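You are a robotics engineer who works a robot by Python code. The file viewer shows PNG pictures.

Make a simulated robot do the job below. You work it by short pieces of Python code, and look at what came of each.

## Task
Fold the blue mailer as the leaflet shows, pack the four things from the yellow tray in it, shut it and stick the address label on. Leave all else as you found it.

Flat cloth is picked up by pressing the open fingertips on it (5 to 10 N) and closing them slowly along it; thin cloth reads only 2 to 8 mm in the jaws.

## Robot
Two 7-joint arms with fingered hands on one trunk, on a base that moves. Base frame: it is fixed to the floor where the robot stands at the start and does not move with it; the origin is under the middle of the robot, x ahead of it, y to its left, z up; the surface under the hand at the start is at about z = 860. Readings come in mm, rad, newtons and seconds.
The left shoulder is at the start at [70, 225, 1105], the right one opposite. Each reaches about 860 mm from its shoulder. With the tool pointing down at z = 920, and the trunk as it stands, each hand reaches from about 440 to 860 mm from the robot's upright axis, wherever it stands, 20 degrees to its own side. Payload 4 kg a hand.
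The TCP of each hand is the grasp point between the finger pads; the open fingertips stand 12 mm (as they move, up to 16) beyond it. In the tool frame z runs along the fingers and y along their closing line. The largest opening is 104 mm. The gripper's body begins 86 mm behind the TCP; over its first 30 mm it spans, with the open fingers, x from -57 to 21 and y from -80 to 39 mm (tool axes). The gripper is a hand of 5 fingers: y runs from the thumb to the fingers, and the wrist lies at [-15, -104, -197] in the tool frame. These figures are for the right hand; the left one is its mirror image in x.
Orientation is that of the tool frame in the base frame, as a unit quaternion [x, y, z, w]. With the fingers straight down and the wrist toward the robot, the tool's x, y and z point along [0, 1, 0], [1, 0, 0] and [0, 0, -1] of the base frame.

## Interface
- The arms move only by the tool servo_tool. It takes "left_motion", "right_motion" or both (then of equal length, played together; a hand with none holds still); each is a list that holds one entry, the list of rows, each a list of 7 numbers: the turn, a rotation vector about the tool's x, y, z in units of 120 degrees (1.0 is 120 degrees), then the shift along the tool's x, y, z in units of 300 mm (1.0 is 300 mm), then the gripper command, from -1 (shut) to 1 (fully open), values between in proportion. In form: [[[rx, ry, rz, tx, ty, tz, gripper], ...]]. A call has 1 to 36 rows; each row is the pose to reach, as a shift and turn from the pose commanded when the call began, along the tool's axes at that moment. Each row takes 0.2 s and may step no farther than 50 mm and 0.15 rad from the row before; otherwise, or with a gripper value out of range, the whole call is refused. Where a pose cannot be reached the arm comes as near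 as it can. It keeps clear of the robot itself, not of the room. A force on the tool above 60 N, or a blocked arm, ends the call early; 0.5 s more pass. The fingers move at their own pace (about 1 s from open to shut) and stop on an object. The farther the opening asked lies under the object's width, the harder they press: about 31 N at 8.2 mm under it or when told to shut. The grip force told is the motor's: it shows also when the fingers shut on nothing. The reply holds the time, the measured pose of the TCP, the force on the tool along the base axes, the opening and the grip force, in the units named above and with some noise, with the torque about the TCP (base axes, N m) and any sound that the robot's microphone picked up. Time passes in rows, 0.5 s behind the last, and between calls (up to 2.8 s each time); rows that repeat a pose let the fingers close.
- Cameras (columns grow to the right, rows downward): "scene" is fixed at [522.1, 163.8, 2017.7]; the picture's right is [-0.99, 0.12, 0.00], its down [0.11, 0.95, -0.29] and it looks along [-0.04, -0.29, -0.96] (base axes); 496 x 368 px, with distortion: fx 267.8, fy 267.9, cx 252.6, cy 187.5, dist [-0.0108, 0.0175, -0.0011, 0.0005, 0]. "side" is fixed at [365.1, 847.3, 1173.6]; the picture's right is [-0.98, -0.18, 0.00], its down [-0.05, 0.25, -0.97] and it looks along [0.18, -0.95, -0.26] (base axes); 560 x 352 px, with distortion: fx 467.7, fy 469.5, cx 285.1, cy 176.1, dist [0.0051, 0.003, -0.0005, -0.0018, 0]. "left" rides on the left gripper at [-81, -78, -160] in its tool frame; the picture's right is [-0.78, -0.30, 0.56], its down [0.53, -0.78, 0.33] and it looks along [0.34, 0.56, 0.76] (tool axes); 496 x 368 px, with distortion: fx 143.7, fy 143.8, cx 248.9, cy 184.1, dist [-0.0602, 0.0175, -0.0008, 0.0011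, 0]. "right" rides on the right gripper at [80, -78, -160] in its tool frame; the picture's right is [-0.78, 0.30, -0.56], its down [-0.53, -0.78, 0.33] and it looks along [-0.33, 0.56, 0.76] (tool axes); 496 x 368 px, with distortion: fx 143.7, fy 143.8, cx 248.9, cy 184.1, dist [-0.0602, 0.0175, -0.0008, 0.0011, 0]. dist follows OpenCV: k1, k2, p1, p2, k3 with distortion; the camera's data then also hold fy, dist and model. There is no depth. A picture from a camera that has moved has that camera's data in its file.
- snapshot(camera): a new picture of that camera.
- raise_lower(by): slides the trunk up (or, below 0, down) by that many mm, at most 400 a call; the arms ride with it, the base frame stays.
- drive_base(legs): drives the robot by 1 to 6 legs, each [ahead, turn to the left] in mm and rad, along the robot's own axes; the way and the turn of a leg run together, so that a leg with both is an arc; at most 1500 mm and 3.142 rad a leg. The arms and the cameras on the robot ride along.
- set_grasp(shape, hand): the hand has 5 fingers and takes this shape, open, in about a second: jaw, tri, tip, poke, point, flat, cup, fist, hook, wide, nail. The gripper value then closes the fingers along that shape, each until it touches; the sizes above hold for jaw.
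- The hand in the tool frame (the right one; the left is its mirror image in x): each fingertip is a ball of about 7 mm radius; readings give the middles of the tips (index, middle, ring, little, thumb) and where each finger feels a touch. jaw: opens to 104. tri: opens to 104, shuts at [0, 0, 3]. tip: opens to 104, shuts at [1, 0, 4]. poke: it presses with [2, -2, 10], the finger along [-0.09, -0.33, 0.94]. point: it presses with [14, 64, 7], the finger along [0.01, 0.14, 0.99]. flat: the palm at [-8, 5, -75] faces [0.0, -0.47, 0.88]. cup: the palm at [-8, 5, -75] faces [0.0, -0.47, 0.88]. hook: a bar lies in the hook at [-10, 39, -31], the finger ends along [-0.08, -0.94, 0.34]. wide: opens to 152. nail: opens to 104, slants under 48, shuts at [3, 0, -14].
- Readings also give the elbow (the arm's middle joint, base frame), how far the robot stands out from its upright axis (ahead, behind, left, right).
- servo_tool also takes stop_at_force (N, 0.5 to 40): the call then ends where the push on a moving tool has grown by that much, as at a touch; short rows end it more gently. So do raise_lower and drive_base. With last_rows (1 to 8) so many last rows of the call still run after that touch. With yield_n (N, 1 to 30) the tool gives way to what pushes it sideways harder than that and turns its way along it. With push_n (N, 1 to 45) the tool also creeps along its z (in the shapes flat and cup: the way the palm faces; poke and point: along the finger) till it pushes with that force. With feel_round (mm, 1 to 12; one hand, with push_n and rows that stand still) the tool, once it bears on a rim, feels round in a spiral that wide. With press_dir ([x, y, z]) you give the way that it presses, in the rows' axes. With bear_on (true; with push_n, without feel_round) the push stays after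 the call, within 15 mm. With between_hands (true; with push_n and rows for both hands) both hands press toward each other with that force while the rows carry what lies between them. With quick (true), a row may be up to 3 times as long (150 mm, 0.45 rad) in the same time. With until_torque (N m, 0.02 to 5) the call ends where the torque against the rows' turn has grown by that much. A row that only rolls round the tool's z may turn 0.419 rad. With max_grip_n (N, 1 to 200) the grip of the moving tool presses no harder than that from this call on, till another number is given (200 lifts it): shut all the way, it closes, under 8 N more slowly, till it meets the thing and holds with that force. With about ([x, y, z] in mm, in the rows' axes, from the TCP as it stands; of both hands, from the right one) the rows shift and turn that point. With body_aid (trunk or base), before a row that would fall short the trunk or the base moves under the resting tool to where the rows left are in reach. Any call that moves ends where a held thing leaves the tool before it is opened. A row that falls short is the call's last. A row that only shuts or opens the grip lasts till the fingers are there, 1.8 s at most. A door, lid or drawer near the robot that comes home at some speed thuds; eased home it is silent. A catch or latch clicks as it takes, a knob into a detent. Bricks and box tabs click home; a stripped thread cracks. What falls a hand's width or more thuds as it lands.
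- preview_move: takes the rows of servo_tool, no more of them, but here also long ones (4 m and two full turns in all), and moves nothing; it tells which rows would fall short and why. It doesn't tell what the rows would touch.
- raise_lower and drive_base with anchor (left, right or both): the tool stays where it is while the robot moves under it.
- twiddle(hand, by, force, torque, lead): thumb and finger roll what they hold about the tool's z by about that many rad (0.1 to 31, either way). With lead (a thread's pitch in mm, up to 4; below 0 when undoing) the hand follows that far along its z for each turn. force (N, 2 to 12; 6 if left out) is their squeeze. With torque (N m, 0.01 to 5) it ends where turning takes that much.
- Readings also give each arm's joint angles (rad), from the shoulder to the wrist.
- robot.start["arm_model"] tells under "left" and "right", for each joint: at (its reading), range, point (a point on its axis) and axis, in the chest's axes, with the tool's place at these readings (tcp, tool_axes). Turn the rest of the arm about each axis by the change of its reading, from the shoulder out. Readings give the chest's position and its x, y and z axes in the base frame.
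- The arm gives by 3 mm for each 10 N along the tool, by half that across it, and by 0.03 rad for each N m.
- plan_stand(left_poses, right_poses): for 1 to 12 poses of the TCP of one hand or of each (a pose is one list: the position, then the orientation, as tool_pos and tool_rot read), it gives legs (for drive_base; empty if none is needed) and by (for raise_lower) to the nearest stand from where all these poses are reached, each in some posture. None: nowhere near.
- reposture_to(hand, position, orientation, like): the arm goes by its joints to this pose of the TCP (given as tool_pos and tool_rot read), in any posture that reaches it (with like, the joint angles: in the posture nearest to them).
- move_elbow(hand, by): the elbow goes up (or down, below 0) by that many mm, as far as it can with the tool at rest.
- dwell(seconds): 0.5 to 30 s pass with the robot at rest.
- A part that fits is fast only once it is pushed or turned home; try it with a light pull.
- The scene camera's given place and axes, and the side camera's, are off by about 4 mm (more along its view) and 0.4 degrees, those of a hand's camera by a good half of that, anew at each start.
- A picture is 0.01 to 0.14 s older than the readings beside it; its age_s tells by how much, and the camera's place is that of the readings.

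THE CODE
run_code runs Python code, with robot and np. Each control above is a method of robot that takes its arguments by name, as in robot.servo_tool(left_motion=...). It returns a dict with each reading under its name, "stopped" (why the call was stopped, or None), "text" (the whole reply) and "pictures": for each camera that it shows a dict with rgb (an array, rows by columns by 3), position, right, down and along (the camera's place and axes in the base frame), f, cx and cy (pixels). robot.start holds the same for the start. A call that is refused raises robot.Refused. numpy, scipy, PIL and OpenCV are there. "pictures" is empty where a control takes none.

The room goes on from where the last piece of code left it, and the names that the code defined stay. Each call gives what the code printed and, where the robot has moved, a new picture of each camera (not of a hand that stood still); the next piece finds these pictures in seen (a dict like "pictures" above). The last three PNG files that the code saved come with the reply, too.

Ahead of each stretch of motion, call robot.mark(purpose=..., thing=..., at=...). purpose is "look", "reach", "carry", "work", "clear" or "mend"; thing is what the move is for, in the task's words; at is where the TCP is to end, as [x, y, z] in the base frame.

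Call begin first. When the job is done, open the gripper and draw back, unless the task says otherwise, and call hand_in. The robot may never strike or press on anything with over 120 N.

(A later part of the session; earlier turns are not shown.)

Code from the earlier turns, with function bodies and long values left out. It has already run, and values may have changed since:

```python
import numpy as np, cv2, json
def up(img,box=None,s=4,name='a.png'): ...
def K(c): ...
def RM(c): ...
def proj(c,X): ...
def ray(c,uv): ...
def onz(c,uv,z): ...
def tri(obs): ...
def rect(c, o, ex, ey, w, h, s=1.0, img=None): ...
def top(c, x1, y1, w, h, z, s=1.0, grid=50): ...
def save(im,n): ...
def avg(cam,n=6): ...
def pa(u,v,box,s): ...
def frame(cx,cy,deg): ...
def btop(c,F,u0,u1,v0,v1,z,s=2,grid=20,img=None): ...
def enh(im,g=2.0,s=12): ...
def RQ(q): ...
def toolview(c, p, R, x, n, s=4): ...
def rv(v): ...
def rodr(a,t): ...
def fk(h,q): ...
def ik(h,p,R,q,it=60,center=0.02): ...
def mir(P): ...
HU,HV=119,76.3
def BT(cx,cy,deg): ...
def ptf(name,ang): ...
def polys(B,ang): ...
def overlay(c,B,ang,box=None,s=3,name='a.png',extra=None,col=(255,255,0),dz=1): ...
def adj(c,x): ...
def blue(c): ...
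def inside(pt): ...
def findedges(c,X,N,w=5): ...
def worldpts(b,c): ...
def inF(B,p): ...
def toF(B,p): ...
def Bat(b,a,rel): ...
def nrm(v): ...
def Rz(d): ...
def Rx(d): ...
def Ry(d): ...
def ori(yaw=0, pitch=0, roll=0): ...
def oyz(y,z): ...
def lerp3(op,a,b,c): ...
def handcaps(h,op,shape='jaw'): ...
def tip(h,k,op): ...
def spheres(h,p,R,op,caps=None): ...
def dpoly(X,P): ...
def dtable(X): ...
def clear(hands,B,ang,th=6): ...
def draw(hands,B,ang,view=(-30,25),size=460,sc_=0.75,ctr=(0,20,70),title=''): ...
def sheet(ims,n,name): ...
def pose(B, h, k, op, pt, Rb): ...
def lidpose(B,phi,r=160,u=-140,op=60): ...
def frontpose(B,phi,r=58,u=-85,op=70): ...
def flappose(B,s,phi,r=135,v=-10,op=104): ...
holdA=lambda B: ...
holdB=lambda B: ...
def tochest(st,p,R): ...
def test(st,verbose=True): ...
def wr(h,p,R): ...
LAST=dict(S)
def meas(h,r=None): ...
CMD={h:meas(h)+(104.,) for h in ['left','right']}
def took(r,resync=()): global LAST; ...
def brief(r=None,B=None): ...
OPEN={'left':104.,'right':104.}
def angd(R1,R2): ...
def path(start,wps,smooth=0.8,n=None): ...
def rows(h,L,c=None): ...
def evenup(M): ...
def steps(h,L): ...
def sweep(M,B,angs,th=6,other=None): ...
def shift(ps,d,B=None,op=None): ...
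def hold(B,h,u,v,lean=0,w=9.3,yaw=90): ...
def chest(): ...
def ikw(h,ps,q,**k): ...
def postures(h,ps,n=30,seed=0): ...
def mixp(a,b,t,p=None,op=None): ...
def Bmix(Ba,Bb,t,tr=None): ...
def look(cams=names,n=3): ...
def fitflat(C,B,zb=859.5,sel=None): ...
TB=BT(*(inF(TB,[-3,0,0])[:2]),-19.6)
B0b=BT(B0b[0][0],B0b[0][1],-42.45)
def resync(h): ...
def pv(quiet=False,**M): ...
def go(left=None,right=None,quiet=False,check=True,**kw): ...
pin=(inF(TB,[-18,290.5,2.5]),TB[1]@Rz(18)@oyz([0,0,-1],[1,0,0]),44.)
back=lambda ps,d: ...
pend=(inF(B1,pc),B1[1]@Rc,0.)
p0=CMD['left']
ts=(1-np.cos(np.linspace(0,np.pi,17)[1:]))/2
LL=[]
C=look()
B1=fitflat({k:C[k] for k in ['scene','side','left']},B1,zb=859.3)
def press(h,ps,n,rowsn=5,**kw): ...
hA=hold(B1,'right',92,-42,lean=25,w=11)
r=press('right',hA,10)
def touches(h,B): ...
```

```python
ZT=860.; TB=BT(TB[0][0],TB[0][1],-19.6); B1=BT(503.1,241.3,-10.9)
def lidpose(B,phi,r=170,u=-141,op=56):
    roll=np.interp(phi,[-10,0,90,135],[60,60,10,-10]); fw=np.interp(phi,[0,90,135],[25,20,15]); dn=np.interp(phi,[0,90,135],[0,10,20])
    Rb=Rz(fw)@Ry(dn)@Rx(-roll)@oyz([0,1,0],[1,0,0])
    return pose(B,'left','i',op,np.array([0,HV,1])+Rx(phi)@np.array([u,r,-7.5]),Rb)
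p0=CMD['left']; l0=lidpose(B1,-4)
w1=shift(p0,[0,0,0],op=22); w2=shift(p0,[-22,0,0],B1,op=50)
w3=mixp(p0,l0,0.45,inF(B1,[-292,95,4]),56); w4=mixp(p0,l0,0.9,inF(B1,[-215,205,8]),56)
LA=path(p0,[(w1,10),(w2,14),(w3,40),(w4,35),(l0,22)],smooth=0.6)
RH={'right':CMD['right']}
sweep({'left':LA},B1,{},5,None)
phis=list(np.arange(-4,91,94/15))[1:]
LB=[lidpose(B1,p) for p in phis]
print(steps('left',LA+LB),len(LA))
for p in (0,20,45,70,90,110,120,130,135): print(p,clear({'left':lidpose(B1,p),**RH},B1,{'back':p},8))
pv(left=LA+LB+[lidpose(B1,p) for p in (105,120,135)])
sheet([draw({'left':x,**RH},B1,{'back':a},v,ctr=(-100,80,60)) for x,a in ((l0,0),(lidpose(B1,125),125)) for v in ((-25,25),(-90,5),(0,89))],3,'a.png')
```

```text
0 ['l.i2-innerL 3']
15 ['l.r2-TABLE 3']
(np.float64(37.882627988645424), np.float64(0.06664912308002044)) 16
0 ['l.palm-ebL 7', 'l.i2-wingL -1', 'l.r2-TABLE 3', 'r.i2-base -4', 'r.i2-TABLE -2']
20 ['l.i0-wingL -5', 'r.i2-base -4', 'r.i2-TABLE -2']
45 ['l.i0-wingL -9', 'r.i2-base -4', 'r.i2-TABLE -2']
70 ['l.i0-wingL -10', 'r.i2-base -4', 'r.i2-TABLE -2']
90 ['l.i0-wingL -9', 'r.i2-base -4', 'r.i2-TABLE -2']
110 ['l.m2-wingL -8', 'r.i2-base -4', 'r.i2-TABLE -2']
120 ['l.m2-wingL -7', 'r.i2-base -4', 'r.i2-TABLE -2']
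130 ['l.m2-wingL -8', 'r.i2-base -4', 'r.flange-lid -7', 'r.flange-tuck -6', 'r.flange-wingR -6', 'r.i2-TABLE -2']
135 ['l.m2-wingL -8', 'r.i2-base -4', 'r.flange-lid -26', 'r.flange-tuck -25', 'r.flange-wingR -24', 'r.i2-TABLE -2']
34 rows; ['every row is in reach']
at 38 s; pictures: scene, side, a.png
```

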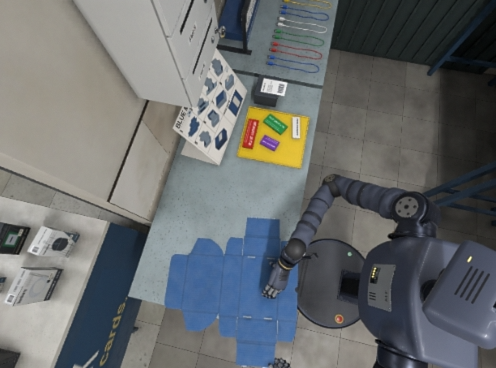

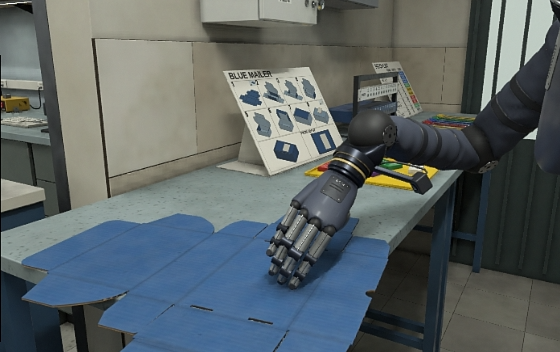

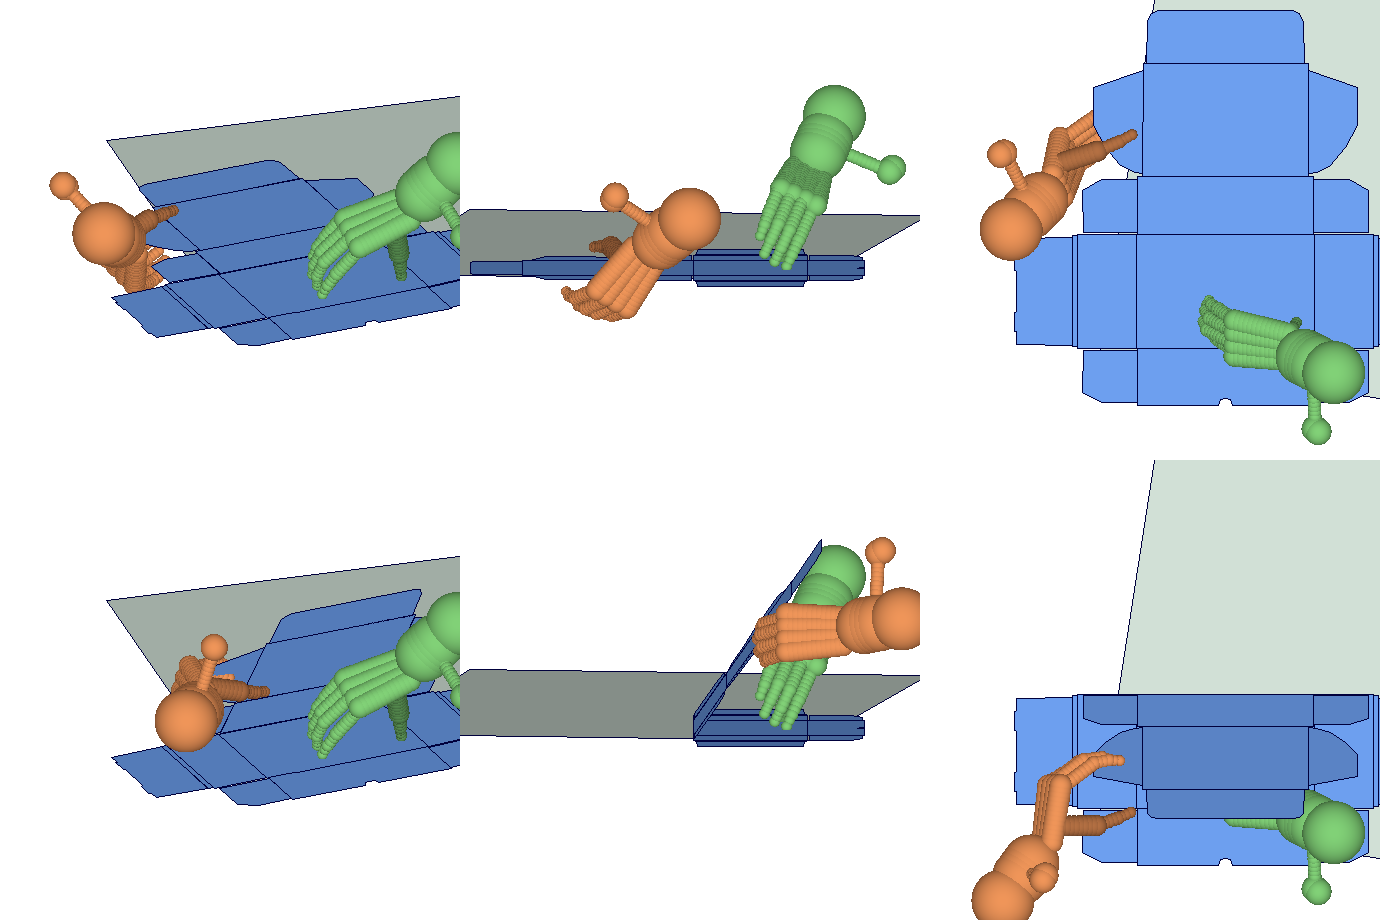

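```python
def lidpose(B,phi,r=170,u=-143,op=56):
    lag=np.interp(phi,[-10,0,90,135],[28,28,8,3]); fw=np.interp(phi,[0,45,90,135],[22,12,-8,-25]); inn=np.interp(phi,[0,60,135],[0,0,0])
    Rb=Rx(phi)@Rz(fw)@Rx(lag)@oyz([0,0,-1],[1,0,0])
    return pose(B,'left','i',op,np.array([0,HV,1])+Rx(phi)@np.array([u,r,-7.5]),Rb)
l0=lidpose(B1,-4)
w3=mixp(p0,l0,0.45,inF(B1,[-292,95,4]),56); w4=mixp(p0,l0,0.9,inF(B1,[-215,205,8]),56)
LA=path(p0,[(w1,10),(w2,14),(w3,40),(w4,35),(l0,22)],smooth=0.6)
sweep({'left':LA},B1,{},5,None)
LB=[lidpose(B1,p) for p in phis]
print(steps('left',LA+LB),len(LA))
for p in (0,20,45,70,90,110,120,130,135): print(p,clear({'left':lidpose(B1,p),**RH},B1,{'back':p},8),toF(B1,wr('left',*lidpose(B1,p)[:2])).round())
pv(left=LA+LB+[lidpose(B1,p) for p in (105,120,135)])
```

```text
0 ['l.i2-innerL 3']
(np.float64(37.57217711490755), np.float64(0.10164127933863591)) 16
0 ['l.i2-wingL -1', 'l.r2-TABLE 6', 'r.i2-base -4', 'r.i2-TABLE -2'] [-297.   94.  106.]
20 ['l.i2-wingL -1', 'r.i2-base -4', 'r.i2-TABLE -2'] [-312.   74.  119.]
45 ['l.i2-wingL -1', 'r.i2-base -4', 'r.i2-TABLE -2'] [-326.   40.  132.]
70 ['l.i2-wingL -1', 'r.i2-base -4', 'r.i2-TABLE -2'] [-343.   -0.  153.]
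90 ['l.i2-wingL -1', 'r.i2-base -4', 'r.i2-TABLE -2'] [-347.  -51.  159.]
110 ['l.i2-wingL -1', 'r.i2-base -4', 'r.i2-TABLE -2'] [-345. -110.  136.]
120 ['l.i2-wingL -1', 'r.i2-base -4', 'r.i2-TABLE -2'] [-343. -139.  115.]
130 ['l.i2-wingL -1', 'r.i2-base -4', 'r.flange-lid -7', 'r.flange-tuck -6', 'r.flange-wingR -6', 'r.i2-TABLE -2'] [-339. -166.   87.]
135 ['l.i2-wingL -1', 'r.i2-base -4', 'r.flange-lid -26', 'r.flange-tuck -25', 'r.flange-wingR -24', 'r.i2-TABLE -2'] [-337. -178.   71.]
34 rows; ['every row is in reach']
at 38 s; pictures: scene, side
```

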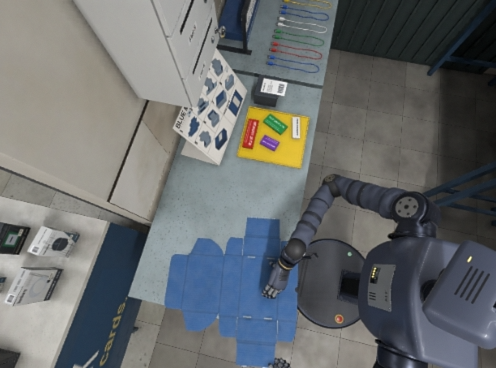

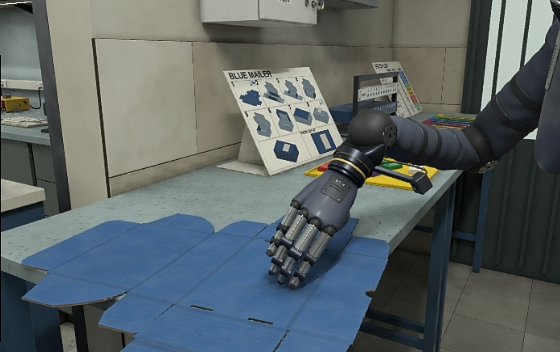

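```python
robot.mark(purpose='reach',thing='blue mailer',at=l0[0].round().tolist())
go(left=LA,quiet=True)
robot.mark(purpose='work',thing='blue mailer',at=LB[8][0].round().tolist())
r=go(left=LB[:9]+[LB[8]]*2); print(phis[8]); touches('left',B1)
C=look()
overlay(C['side'],B1,{'back':phis[8]},None,2.4,'a.png')
```

```text
t 46.5 stopped: None
  left pos [679.2 355.4 997.6] err [ 0.6  1.2 -0.3] 0.4deg F [1.7, 0.1, -1.4] T [0.0, 0.01, 0.01] w 54.8 gf 0.1 q [ 0.04  0.64  0.09  1.63  1.88 -0.75  0.7 ]
  right pos [454.1 218.  875.6] err [0.1 2.5 6.3] 0.5deg F [-2.4, 1.2, 11.0] T [0.2, 0.03, 0.1] w 91.3 gf 0.1 q [ 0.64  0.4  -1.15  1.98  0.78 -1.03 -0.65]
  > left_mean force: [2.22, -0.05, -0.74]
  > left_touch: [[-6.6, 27.8, 4.4], -, -, -, -]
  > right_mean force: [-0.64, 1.42, 10.13]
  > right_still pressing with: 10
  > right_touch: [[9.7, 57.5, 8.8], -, -, -, [4.2, -64.4, 8.3]]
  > left joints allow a turn about the tool's z of: [1.92, -2.269]
52.4
left touch in box: [[-143.2, 180.0, 134.2], None, None, None, None]
left tips in box: [[-143.2, 184.2, 131.3], [-141.6, 181.1, 115.2], [-142.6, 174.7, 99.7], [-152.5, 169.3, 82.3], [-141.0, 118.2, 150.8]]
at 53 s; pictures: scene, right, left, side, a.png
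```

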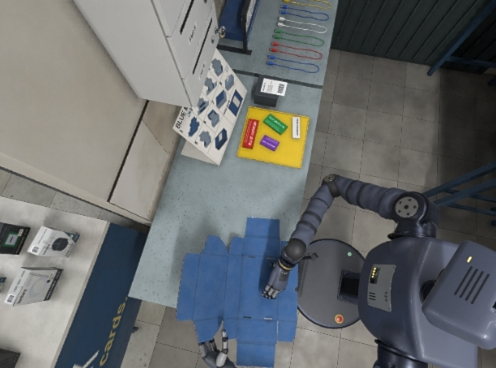

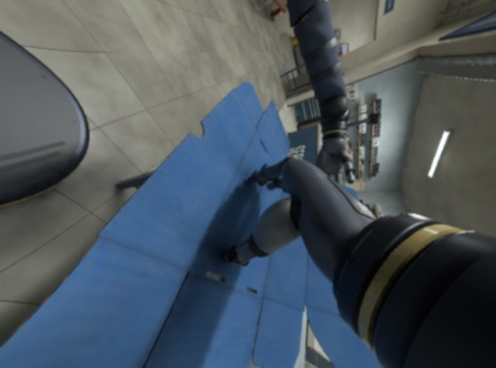

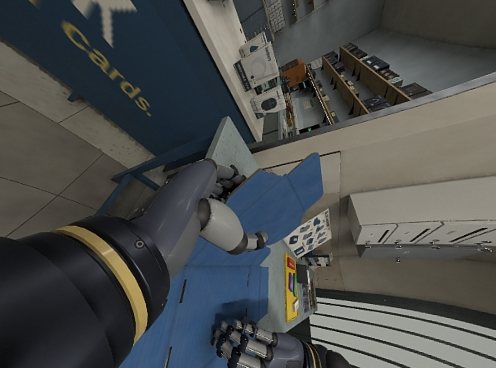

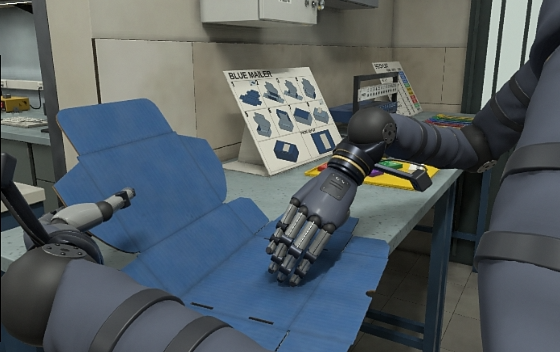

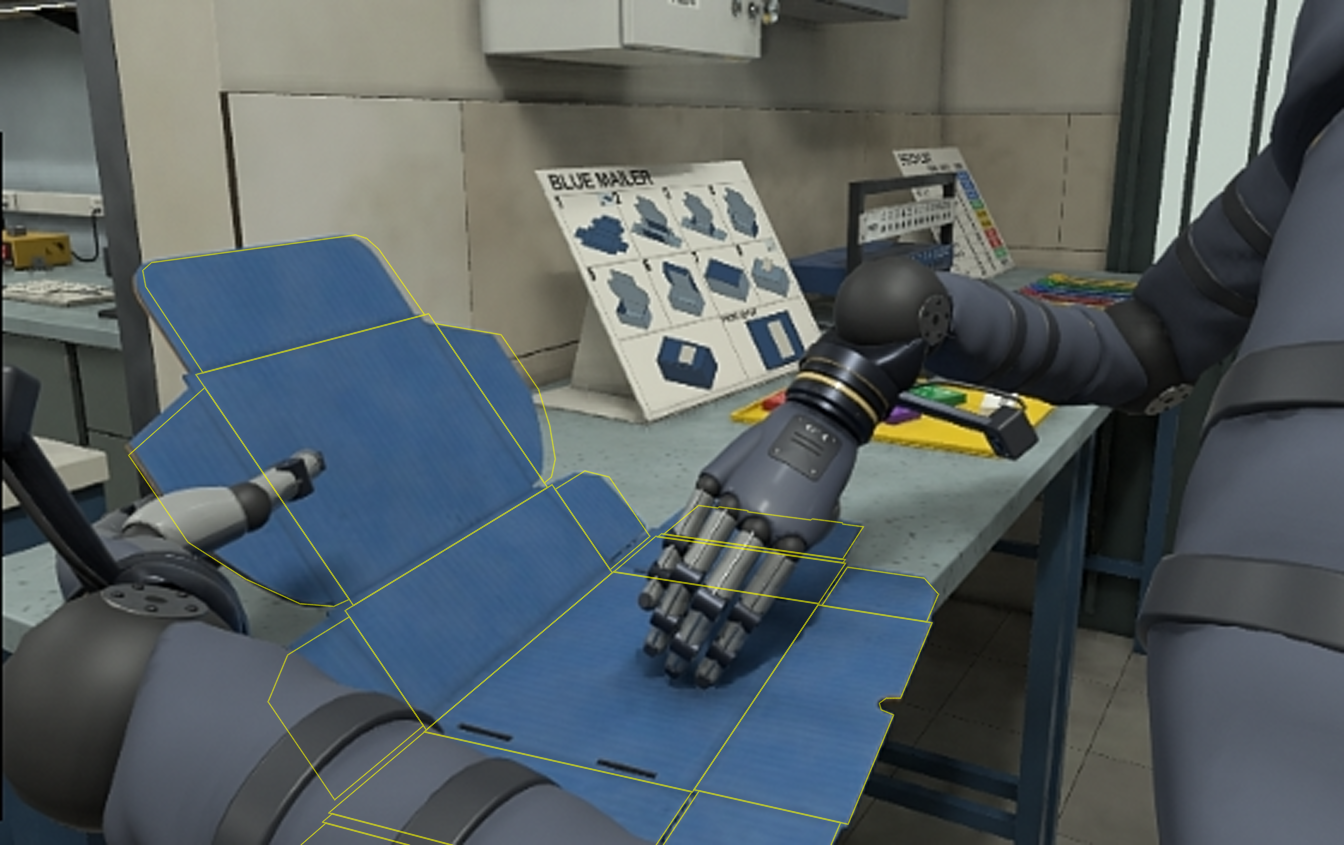

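```python
overlay(C['side'],B1,{'back':phis[8]},(40,90,300,330),5,'a.png')
overlay(C['scene'],B1,{'back':phis[8]},(160,205,310,368),6,'b.png')
overlay(C['left'],B1,{'back':phis[8]},(130,140,340,368),5,'c.png')
```

```text
at 53 s; pictures: a.png, b.png, c.png
```

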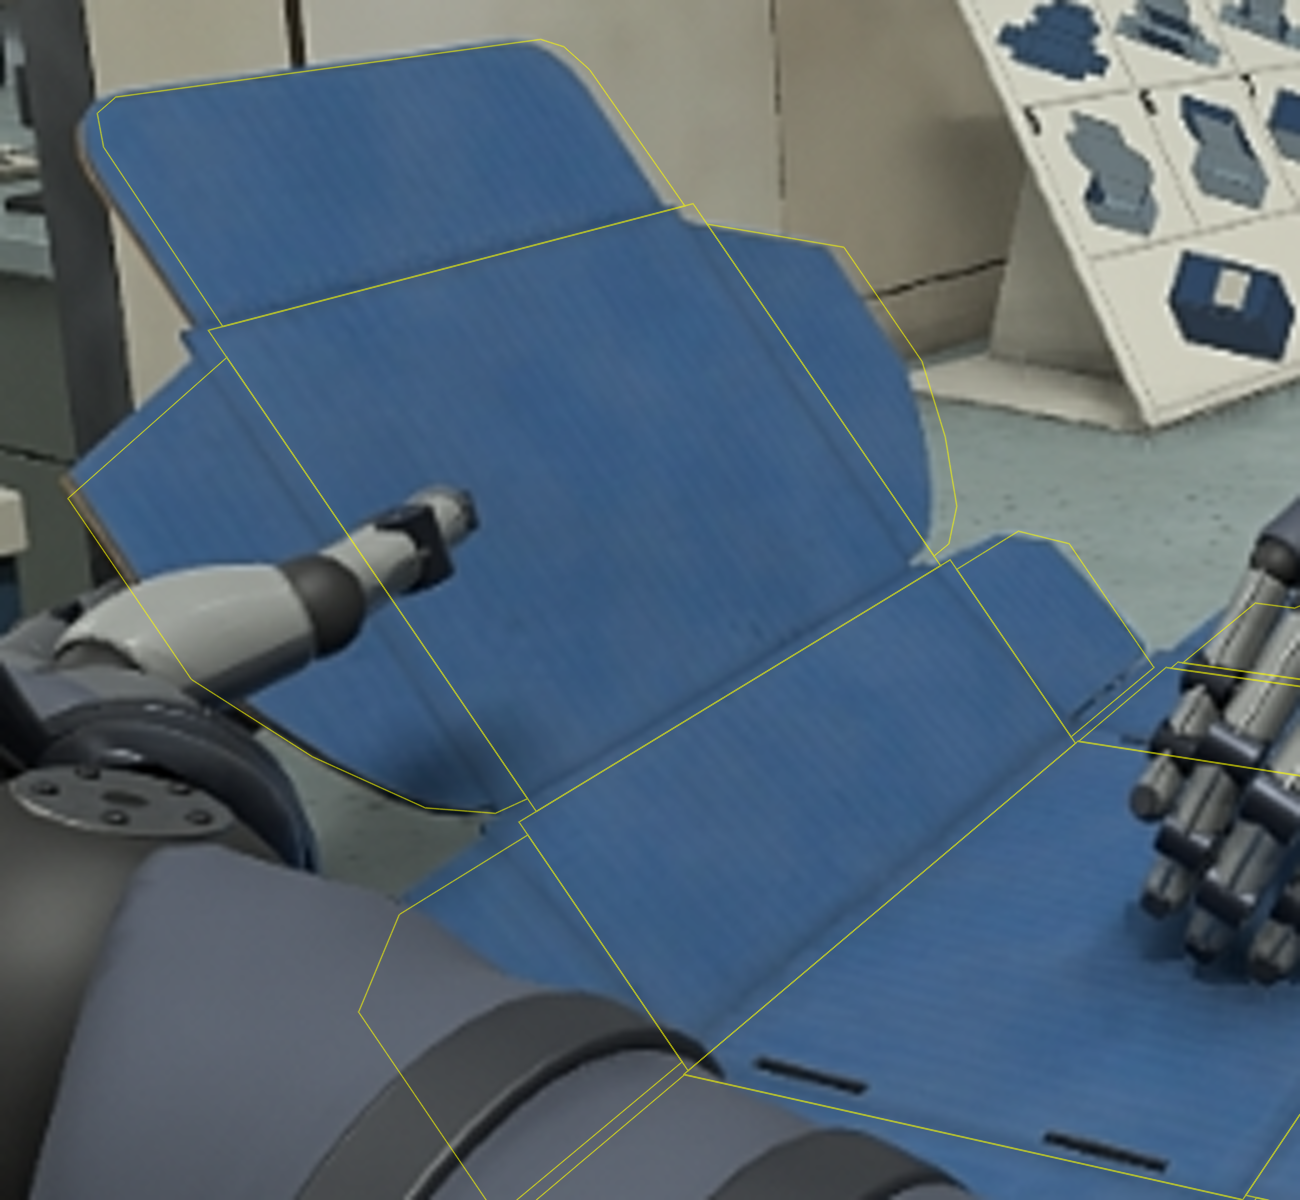

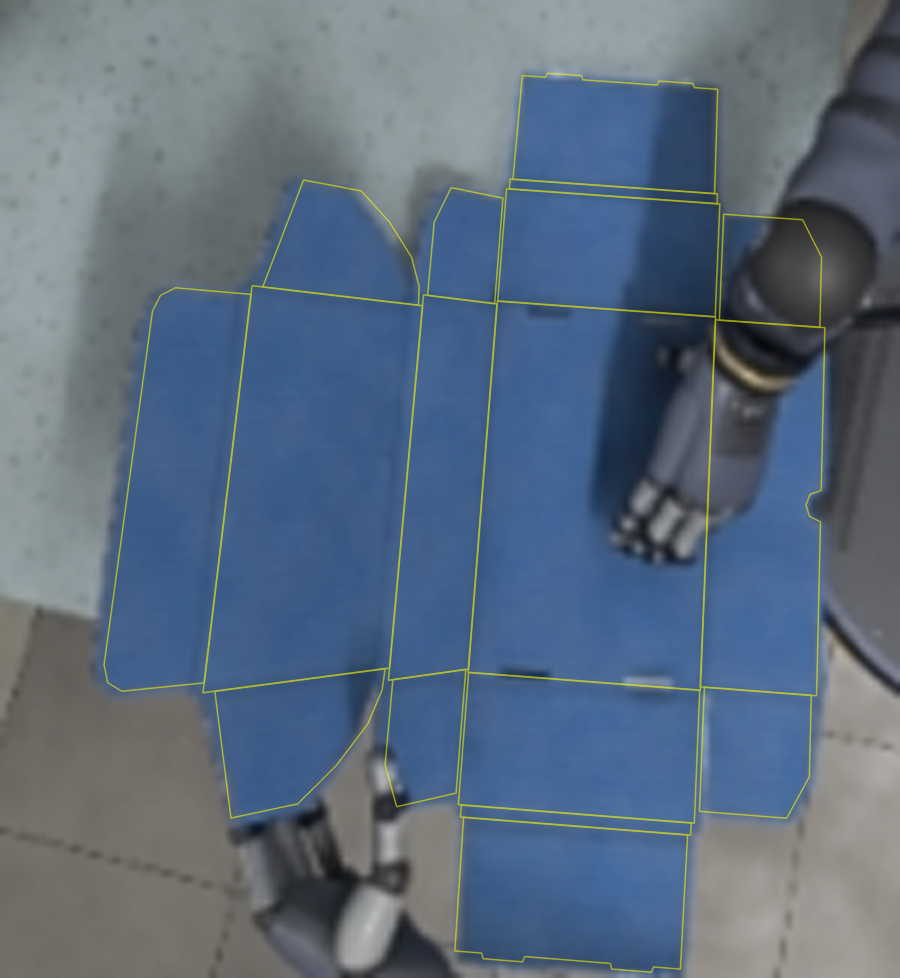

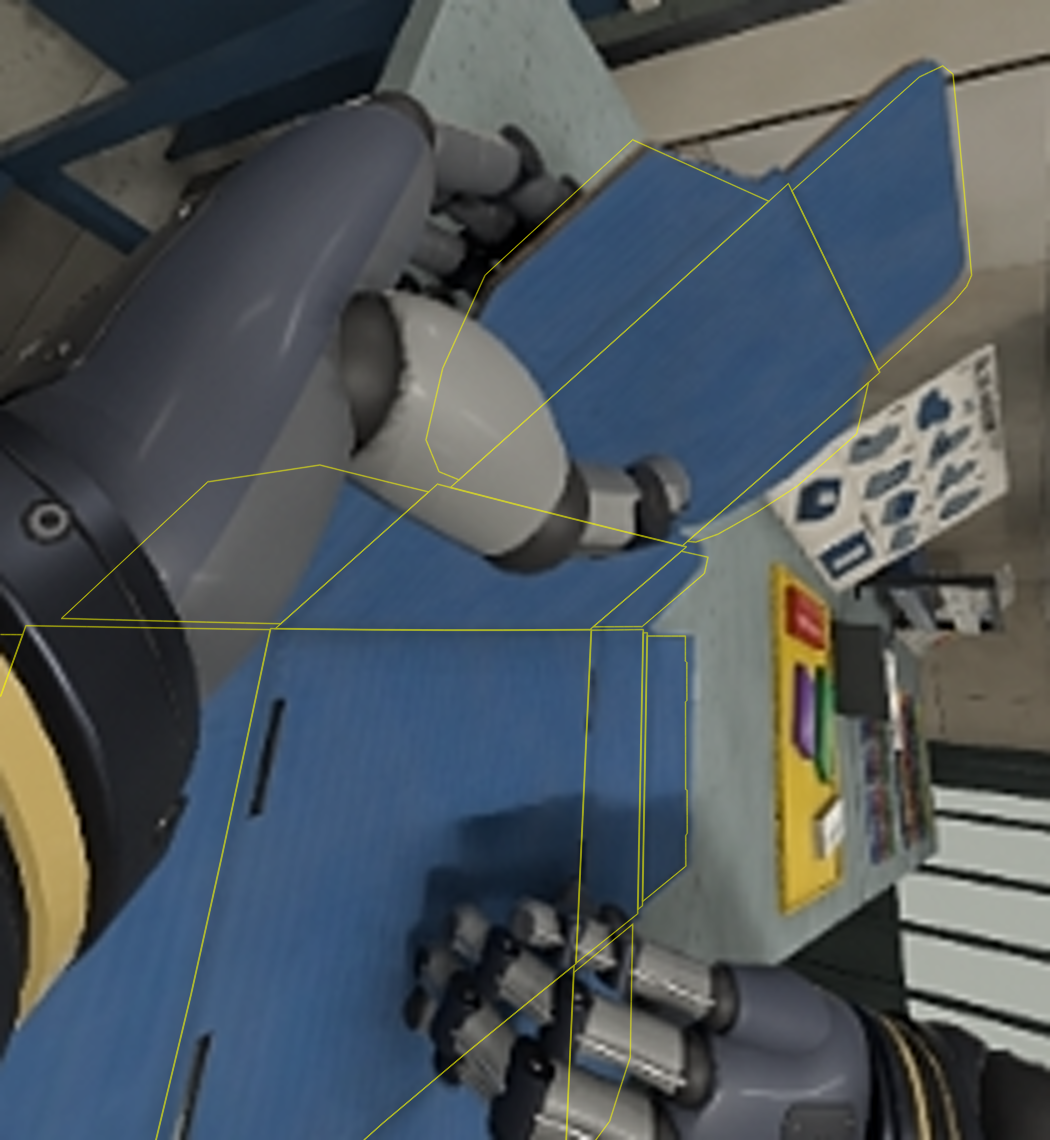

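```python
print(LAST['right_fingertips'])
def repress(h,n,k=3):
    p,R=meas(h); d=R.T@np.array([0,0,-1.])
    r=took(robot.servo_tool(**{h+'_motion':[[[0,0,0,0,0,0,float(2*CMD[h][2]/OPEN[h]-1)]]*k]},push_n=n,bear_on=True,press_dir=d.tolist()))
    p,R=meas(h); F=np.array(r[h+'_force']); z=R[:,2]; CMD[h]=(p-0.15*F-0.15*z*(F@z),CMD[h][1],CMD[h][2]); return r
robot.mark(purpose='work',thing='blue mailer',at=lidpose(B1,98)[0].round().tolist())
repress('right',15); print(LAST['right_fingertips'],LAST['right_force'])
LB=[lidpose(B1,p) for p in np.linspace(52.4,98,8)[1:]]
r=go(left=LB+[LB[-1]]*2); touches('left',B1); touches('right',B1)
C=look(n=1)
overlay(C['side'],B1,{'back':90,'lid':10},(100,40,400,352),4,'a.png')
overlay(C['scene'],B1,{'back':90,'lid':10},(160,205,310,368),6,'b.png')
```

```text
[[6.4, 51.4, 5.5], [-11.3, 59.6, 4.0], [-27.9, 59.2, 0.5], [-42.9, 57.2, -19.5], [-0.1, -57.2, 1.8]]
[[5.4, 52.4, 3.8], [-11.3, 59.6, 4.0], [-27.9, 59.2, 0.5], [-42.9, 57.2, -19.5], [1.1, -57.5, 0.8]] [-0.8, -1.3, 12.3]
t 59.0 stopped: None
  left pos [ 558.   383.4 1015.8] err [-0.4  1.7 -0.5] 0.4deg F [1.0, 1.1, 0.1] T [0.02, 0.0, 0.04] w 55.6 gf 0.1 q [-0.3   0.48  0.4   1.96  1.95 -0.89 -0.02]
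  right pos [454.6 215.9 874. ] err [-0.7 -0.1  3.4] 0.7deg F [-0.2, 0.9, 14.1] T [0.1, 0.02, -0.01] w 90.9 gf 0.1 q [ 0.64  0.4  -1.15  1.98  0.77 -1.03 -0.65]
  > left_mean force: [1.08, 0.36, 0.32]
  > left_touch: [[-7.3, 29.3, 5.2], -, -, -, -]
  > right_mean force: [-0.55, 0.48, 14.2]
  > right_still pressing with: 15
  > right_touch: [[10.1, 57.3, 10.5], -, -, -, [4.1, -62.5, 8.7]]
  > left joints allow a turn about the tool's z of: [2.967, -3.491]
left touch in box: [[-142.8, 53.5, 169.5], None, None, None, None]
left tips in box: [[-143.9, 59.5, 169.6], [-147.6, 64.3, 154.3], [-154.1, 68.3, 139.3], [-169.3, 73.9, 126.4], [-147.9, -7.4, 145.7]]
right touch in box: [[-23.5, -48.2, 2.0], None, None, None, [96.3, -41.9, 2.4]]
right tips in box: [[-18.1, -47.7, 8.7], [-25.6, -31.8, 17.2], [-25.1, -18.3, 27.5], [-22.3, -13.4, 51.9], [91.5, -42.6, 11.0]]
at 62 s; pictures: scene, left, side, a.png, b.png
```

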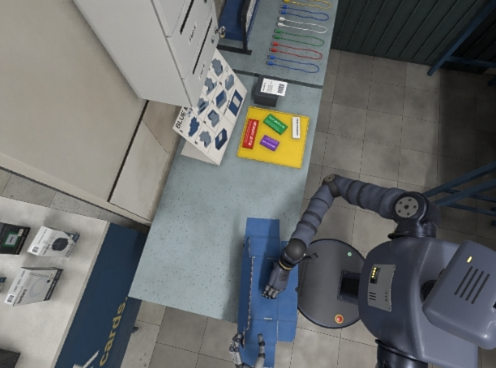

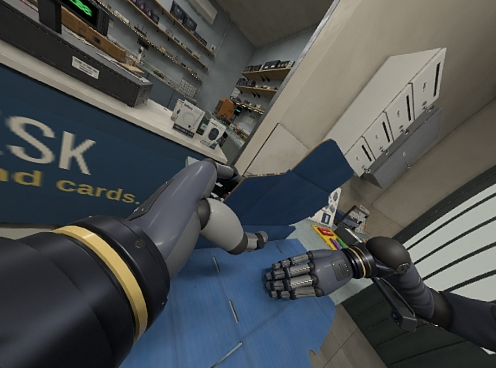

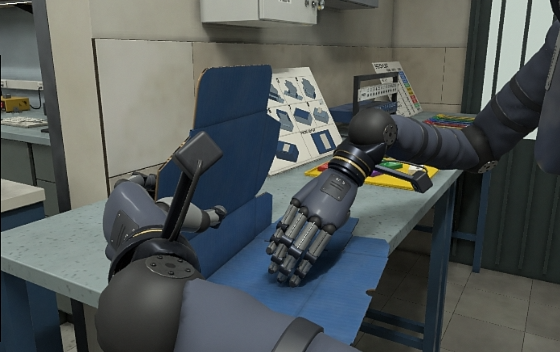

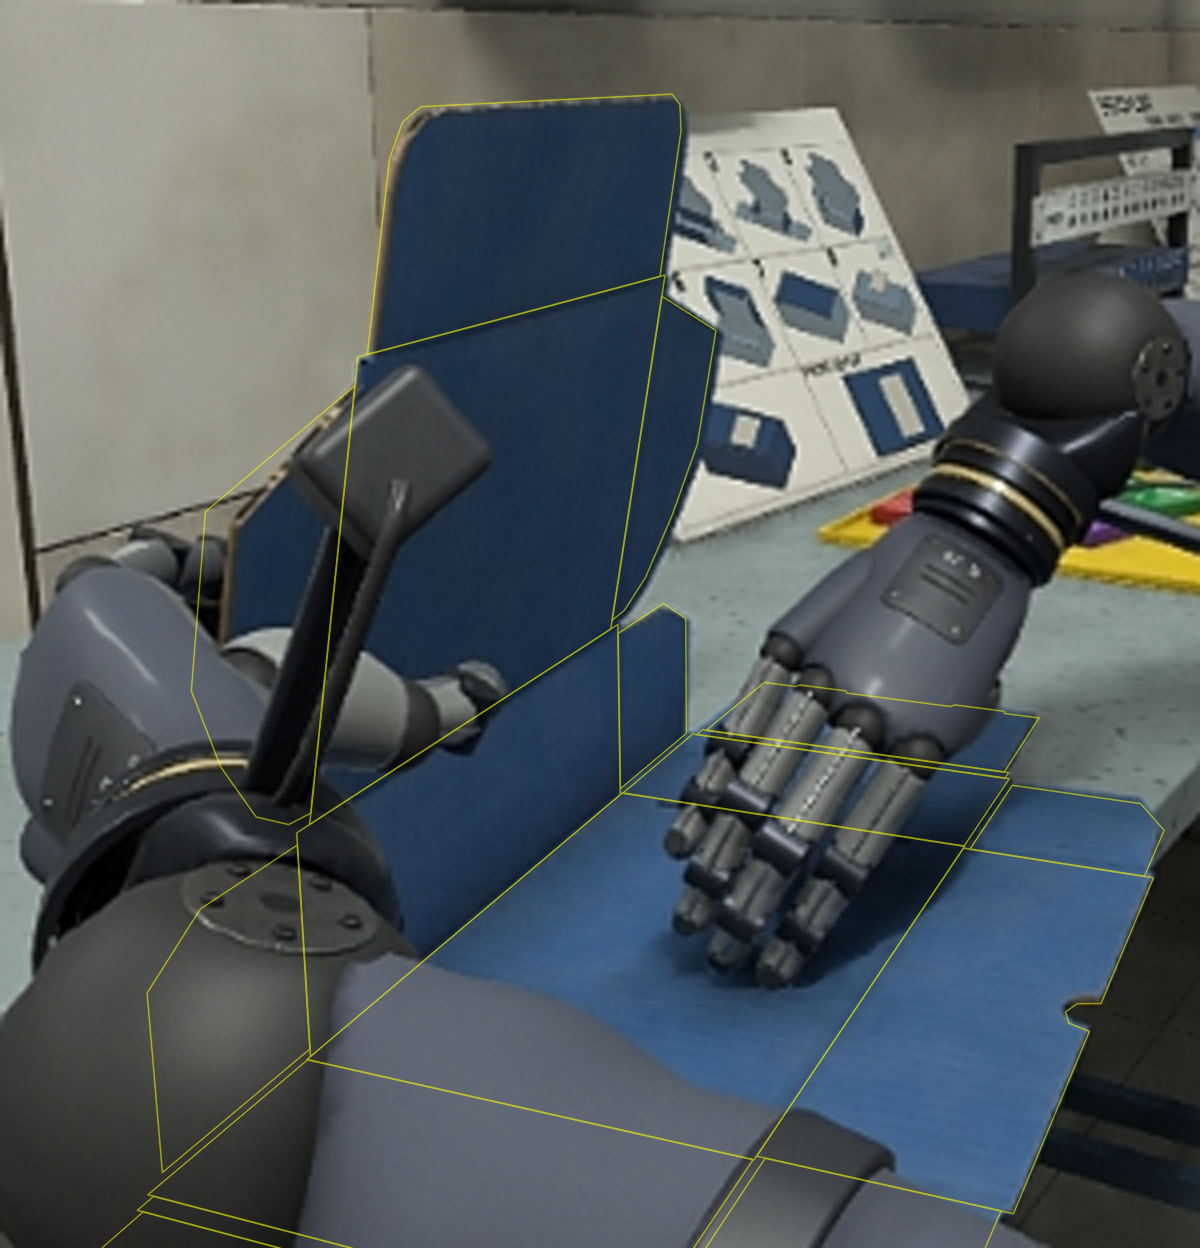

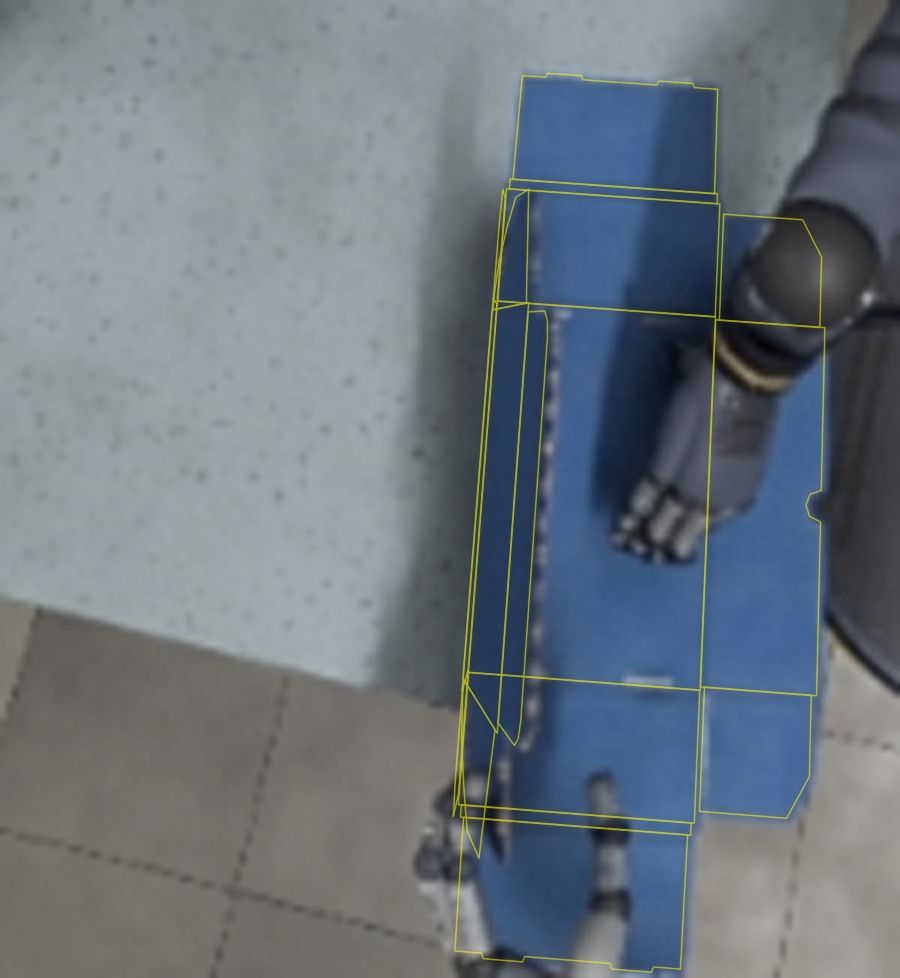

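```python
robot.mark(purpose='work',thing='blue mailer',at=lidpose(B1,123)[0].round().tolist())
LB=[lidpose(B1,p) for p in (104,110,116,120,123)]
r=go(left=LB+[LB[-1]]*2); touches('left',B1)
C=look(['side','left'],n=1)
overlay(C['side'],B1,{'back':114,'lid':11},(100,40,400,352),4,'a.png')
LB=[lidpose(B1,p) for p in (118,111,104,97,91,87)]
r=go(left=LB+[LB[-1]]*2); touches('left',B1)
C=look(['side','left','scene'],n=1)
overlay(C['side'],B1,{'back':93,'lid':3},(100,40,400,352),4,'b.png')
overlay(C['left'],B1,{'back':93,'lid':3},(130,100,400,368),4,'c.png')
```

```text
t 64.7 stopped: None
  left pos [496.1 394.8 983.4] err [-0.7  0.3  0.3] 0.4deg F [0.2, 0.1, 0.0] T [0.0, 0.04, 0.04] w 55.7 gf 0.0 q [-0.45  0.2   0.54  2.04  2.02 -1.03 -0.63]
  right pos [454.6 216.  874.1] err [-0.7 -0.   3.5] 0.7deg F [-2.1, -0.6, 14.2] T [0.23, -0.04, 0.03] w 91.4 gf 0.1 q [ 0.64  0.4  -1.15  1.98  0.77 -1.03 -0.65]
  > left_mean force: [0.86, -0.06, 0.68]
  > left_touch: [[-7.2, 29.3, 5.3], -, -, -, -]
  > right_mean force: [-0.58, 0.08, 14.44]
  > right_still pressing with: 15
  > right_touch: [[9.8, 57.2, 10.1], -, -, -, [4.2, -63.1, 7.6]]
  > left joints allow a turn about the tool's z of: [2.793, -4.014]
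left touch in box: [[-141.2, -15.7, 144.9], None, None, None, None]
left tips in box: [[-142.6, -10.3, 147.5], [-149.0, -0.6, 135.8], [-158.1, 7.9, 124.5], [-175.4, 16.2, 116.9], [-147.6, -63.8, 100.9]]
t 69.7 stopped: None
  left pos [ 587.5  376.4 1022.1] err [-1.   1.1  0.7] 0.2deg F [0.2, 0.2, 0.0] T [0.01, -0.01, -0.01] w 55.8 gf 0.0 q [-0.21  0.56  0.33  1.89  1.93 -0.86  0.2 ]
  right pos [454.6 215.9 874.1] err [-0.7 -0.1  3.5] 0.6deg F [-1.1, 0.2, 15.4] T [0.1, 0.07, -0.02] w 91.4 gf 0.1 q [ 0.64  0.4  -1.15  1.98  0.78 -1.03 -0.65]
  > left_mean force: [0.13, -0.2, 0.02]
  > right_mean force: [-1.04, -0.73, 15.39]
  > right_still pressing with: 15
  > right_touch: [[9.1, 56.9, 9.8], -, -, -, [4.2, -62.5, 8.7]]
  > left joints allow a turn about the tool's z of: [2.793, -3.316]
left tips in box: [[-143.1, 91.7, 170.6], [-145.5, 93.8, 154.5], [-150.9, 95.2, 138.5], [-165.0, 98.6, 123.8], [-146.5, 21.7, 158.2]]
at 72 s; pictures: scene, left, side, a.png, b.png, c.png
```

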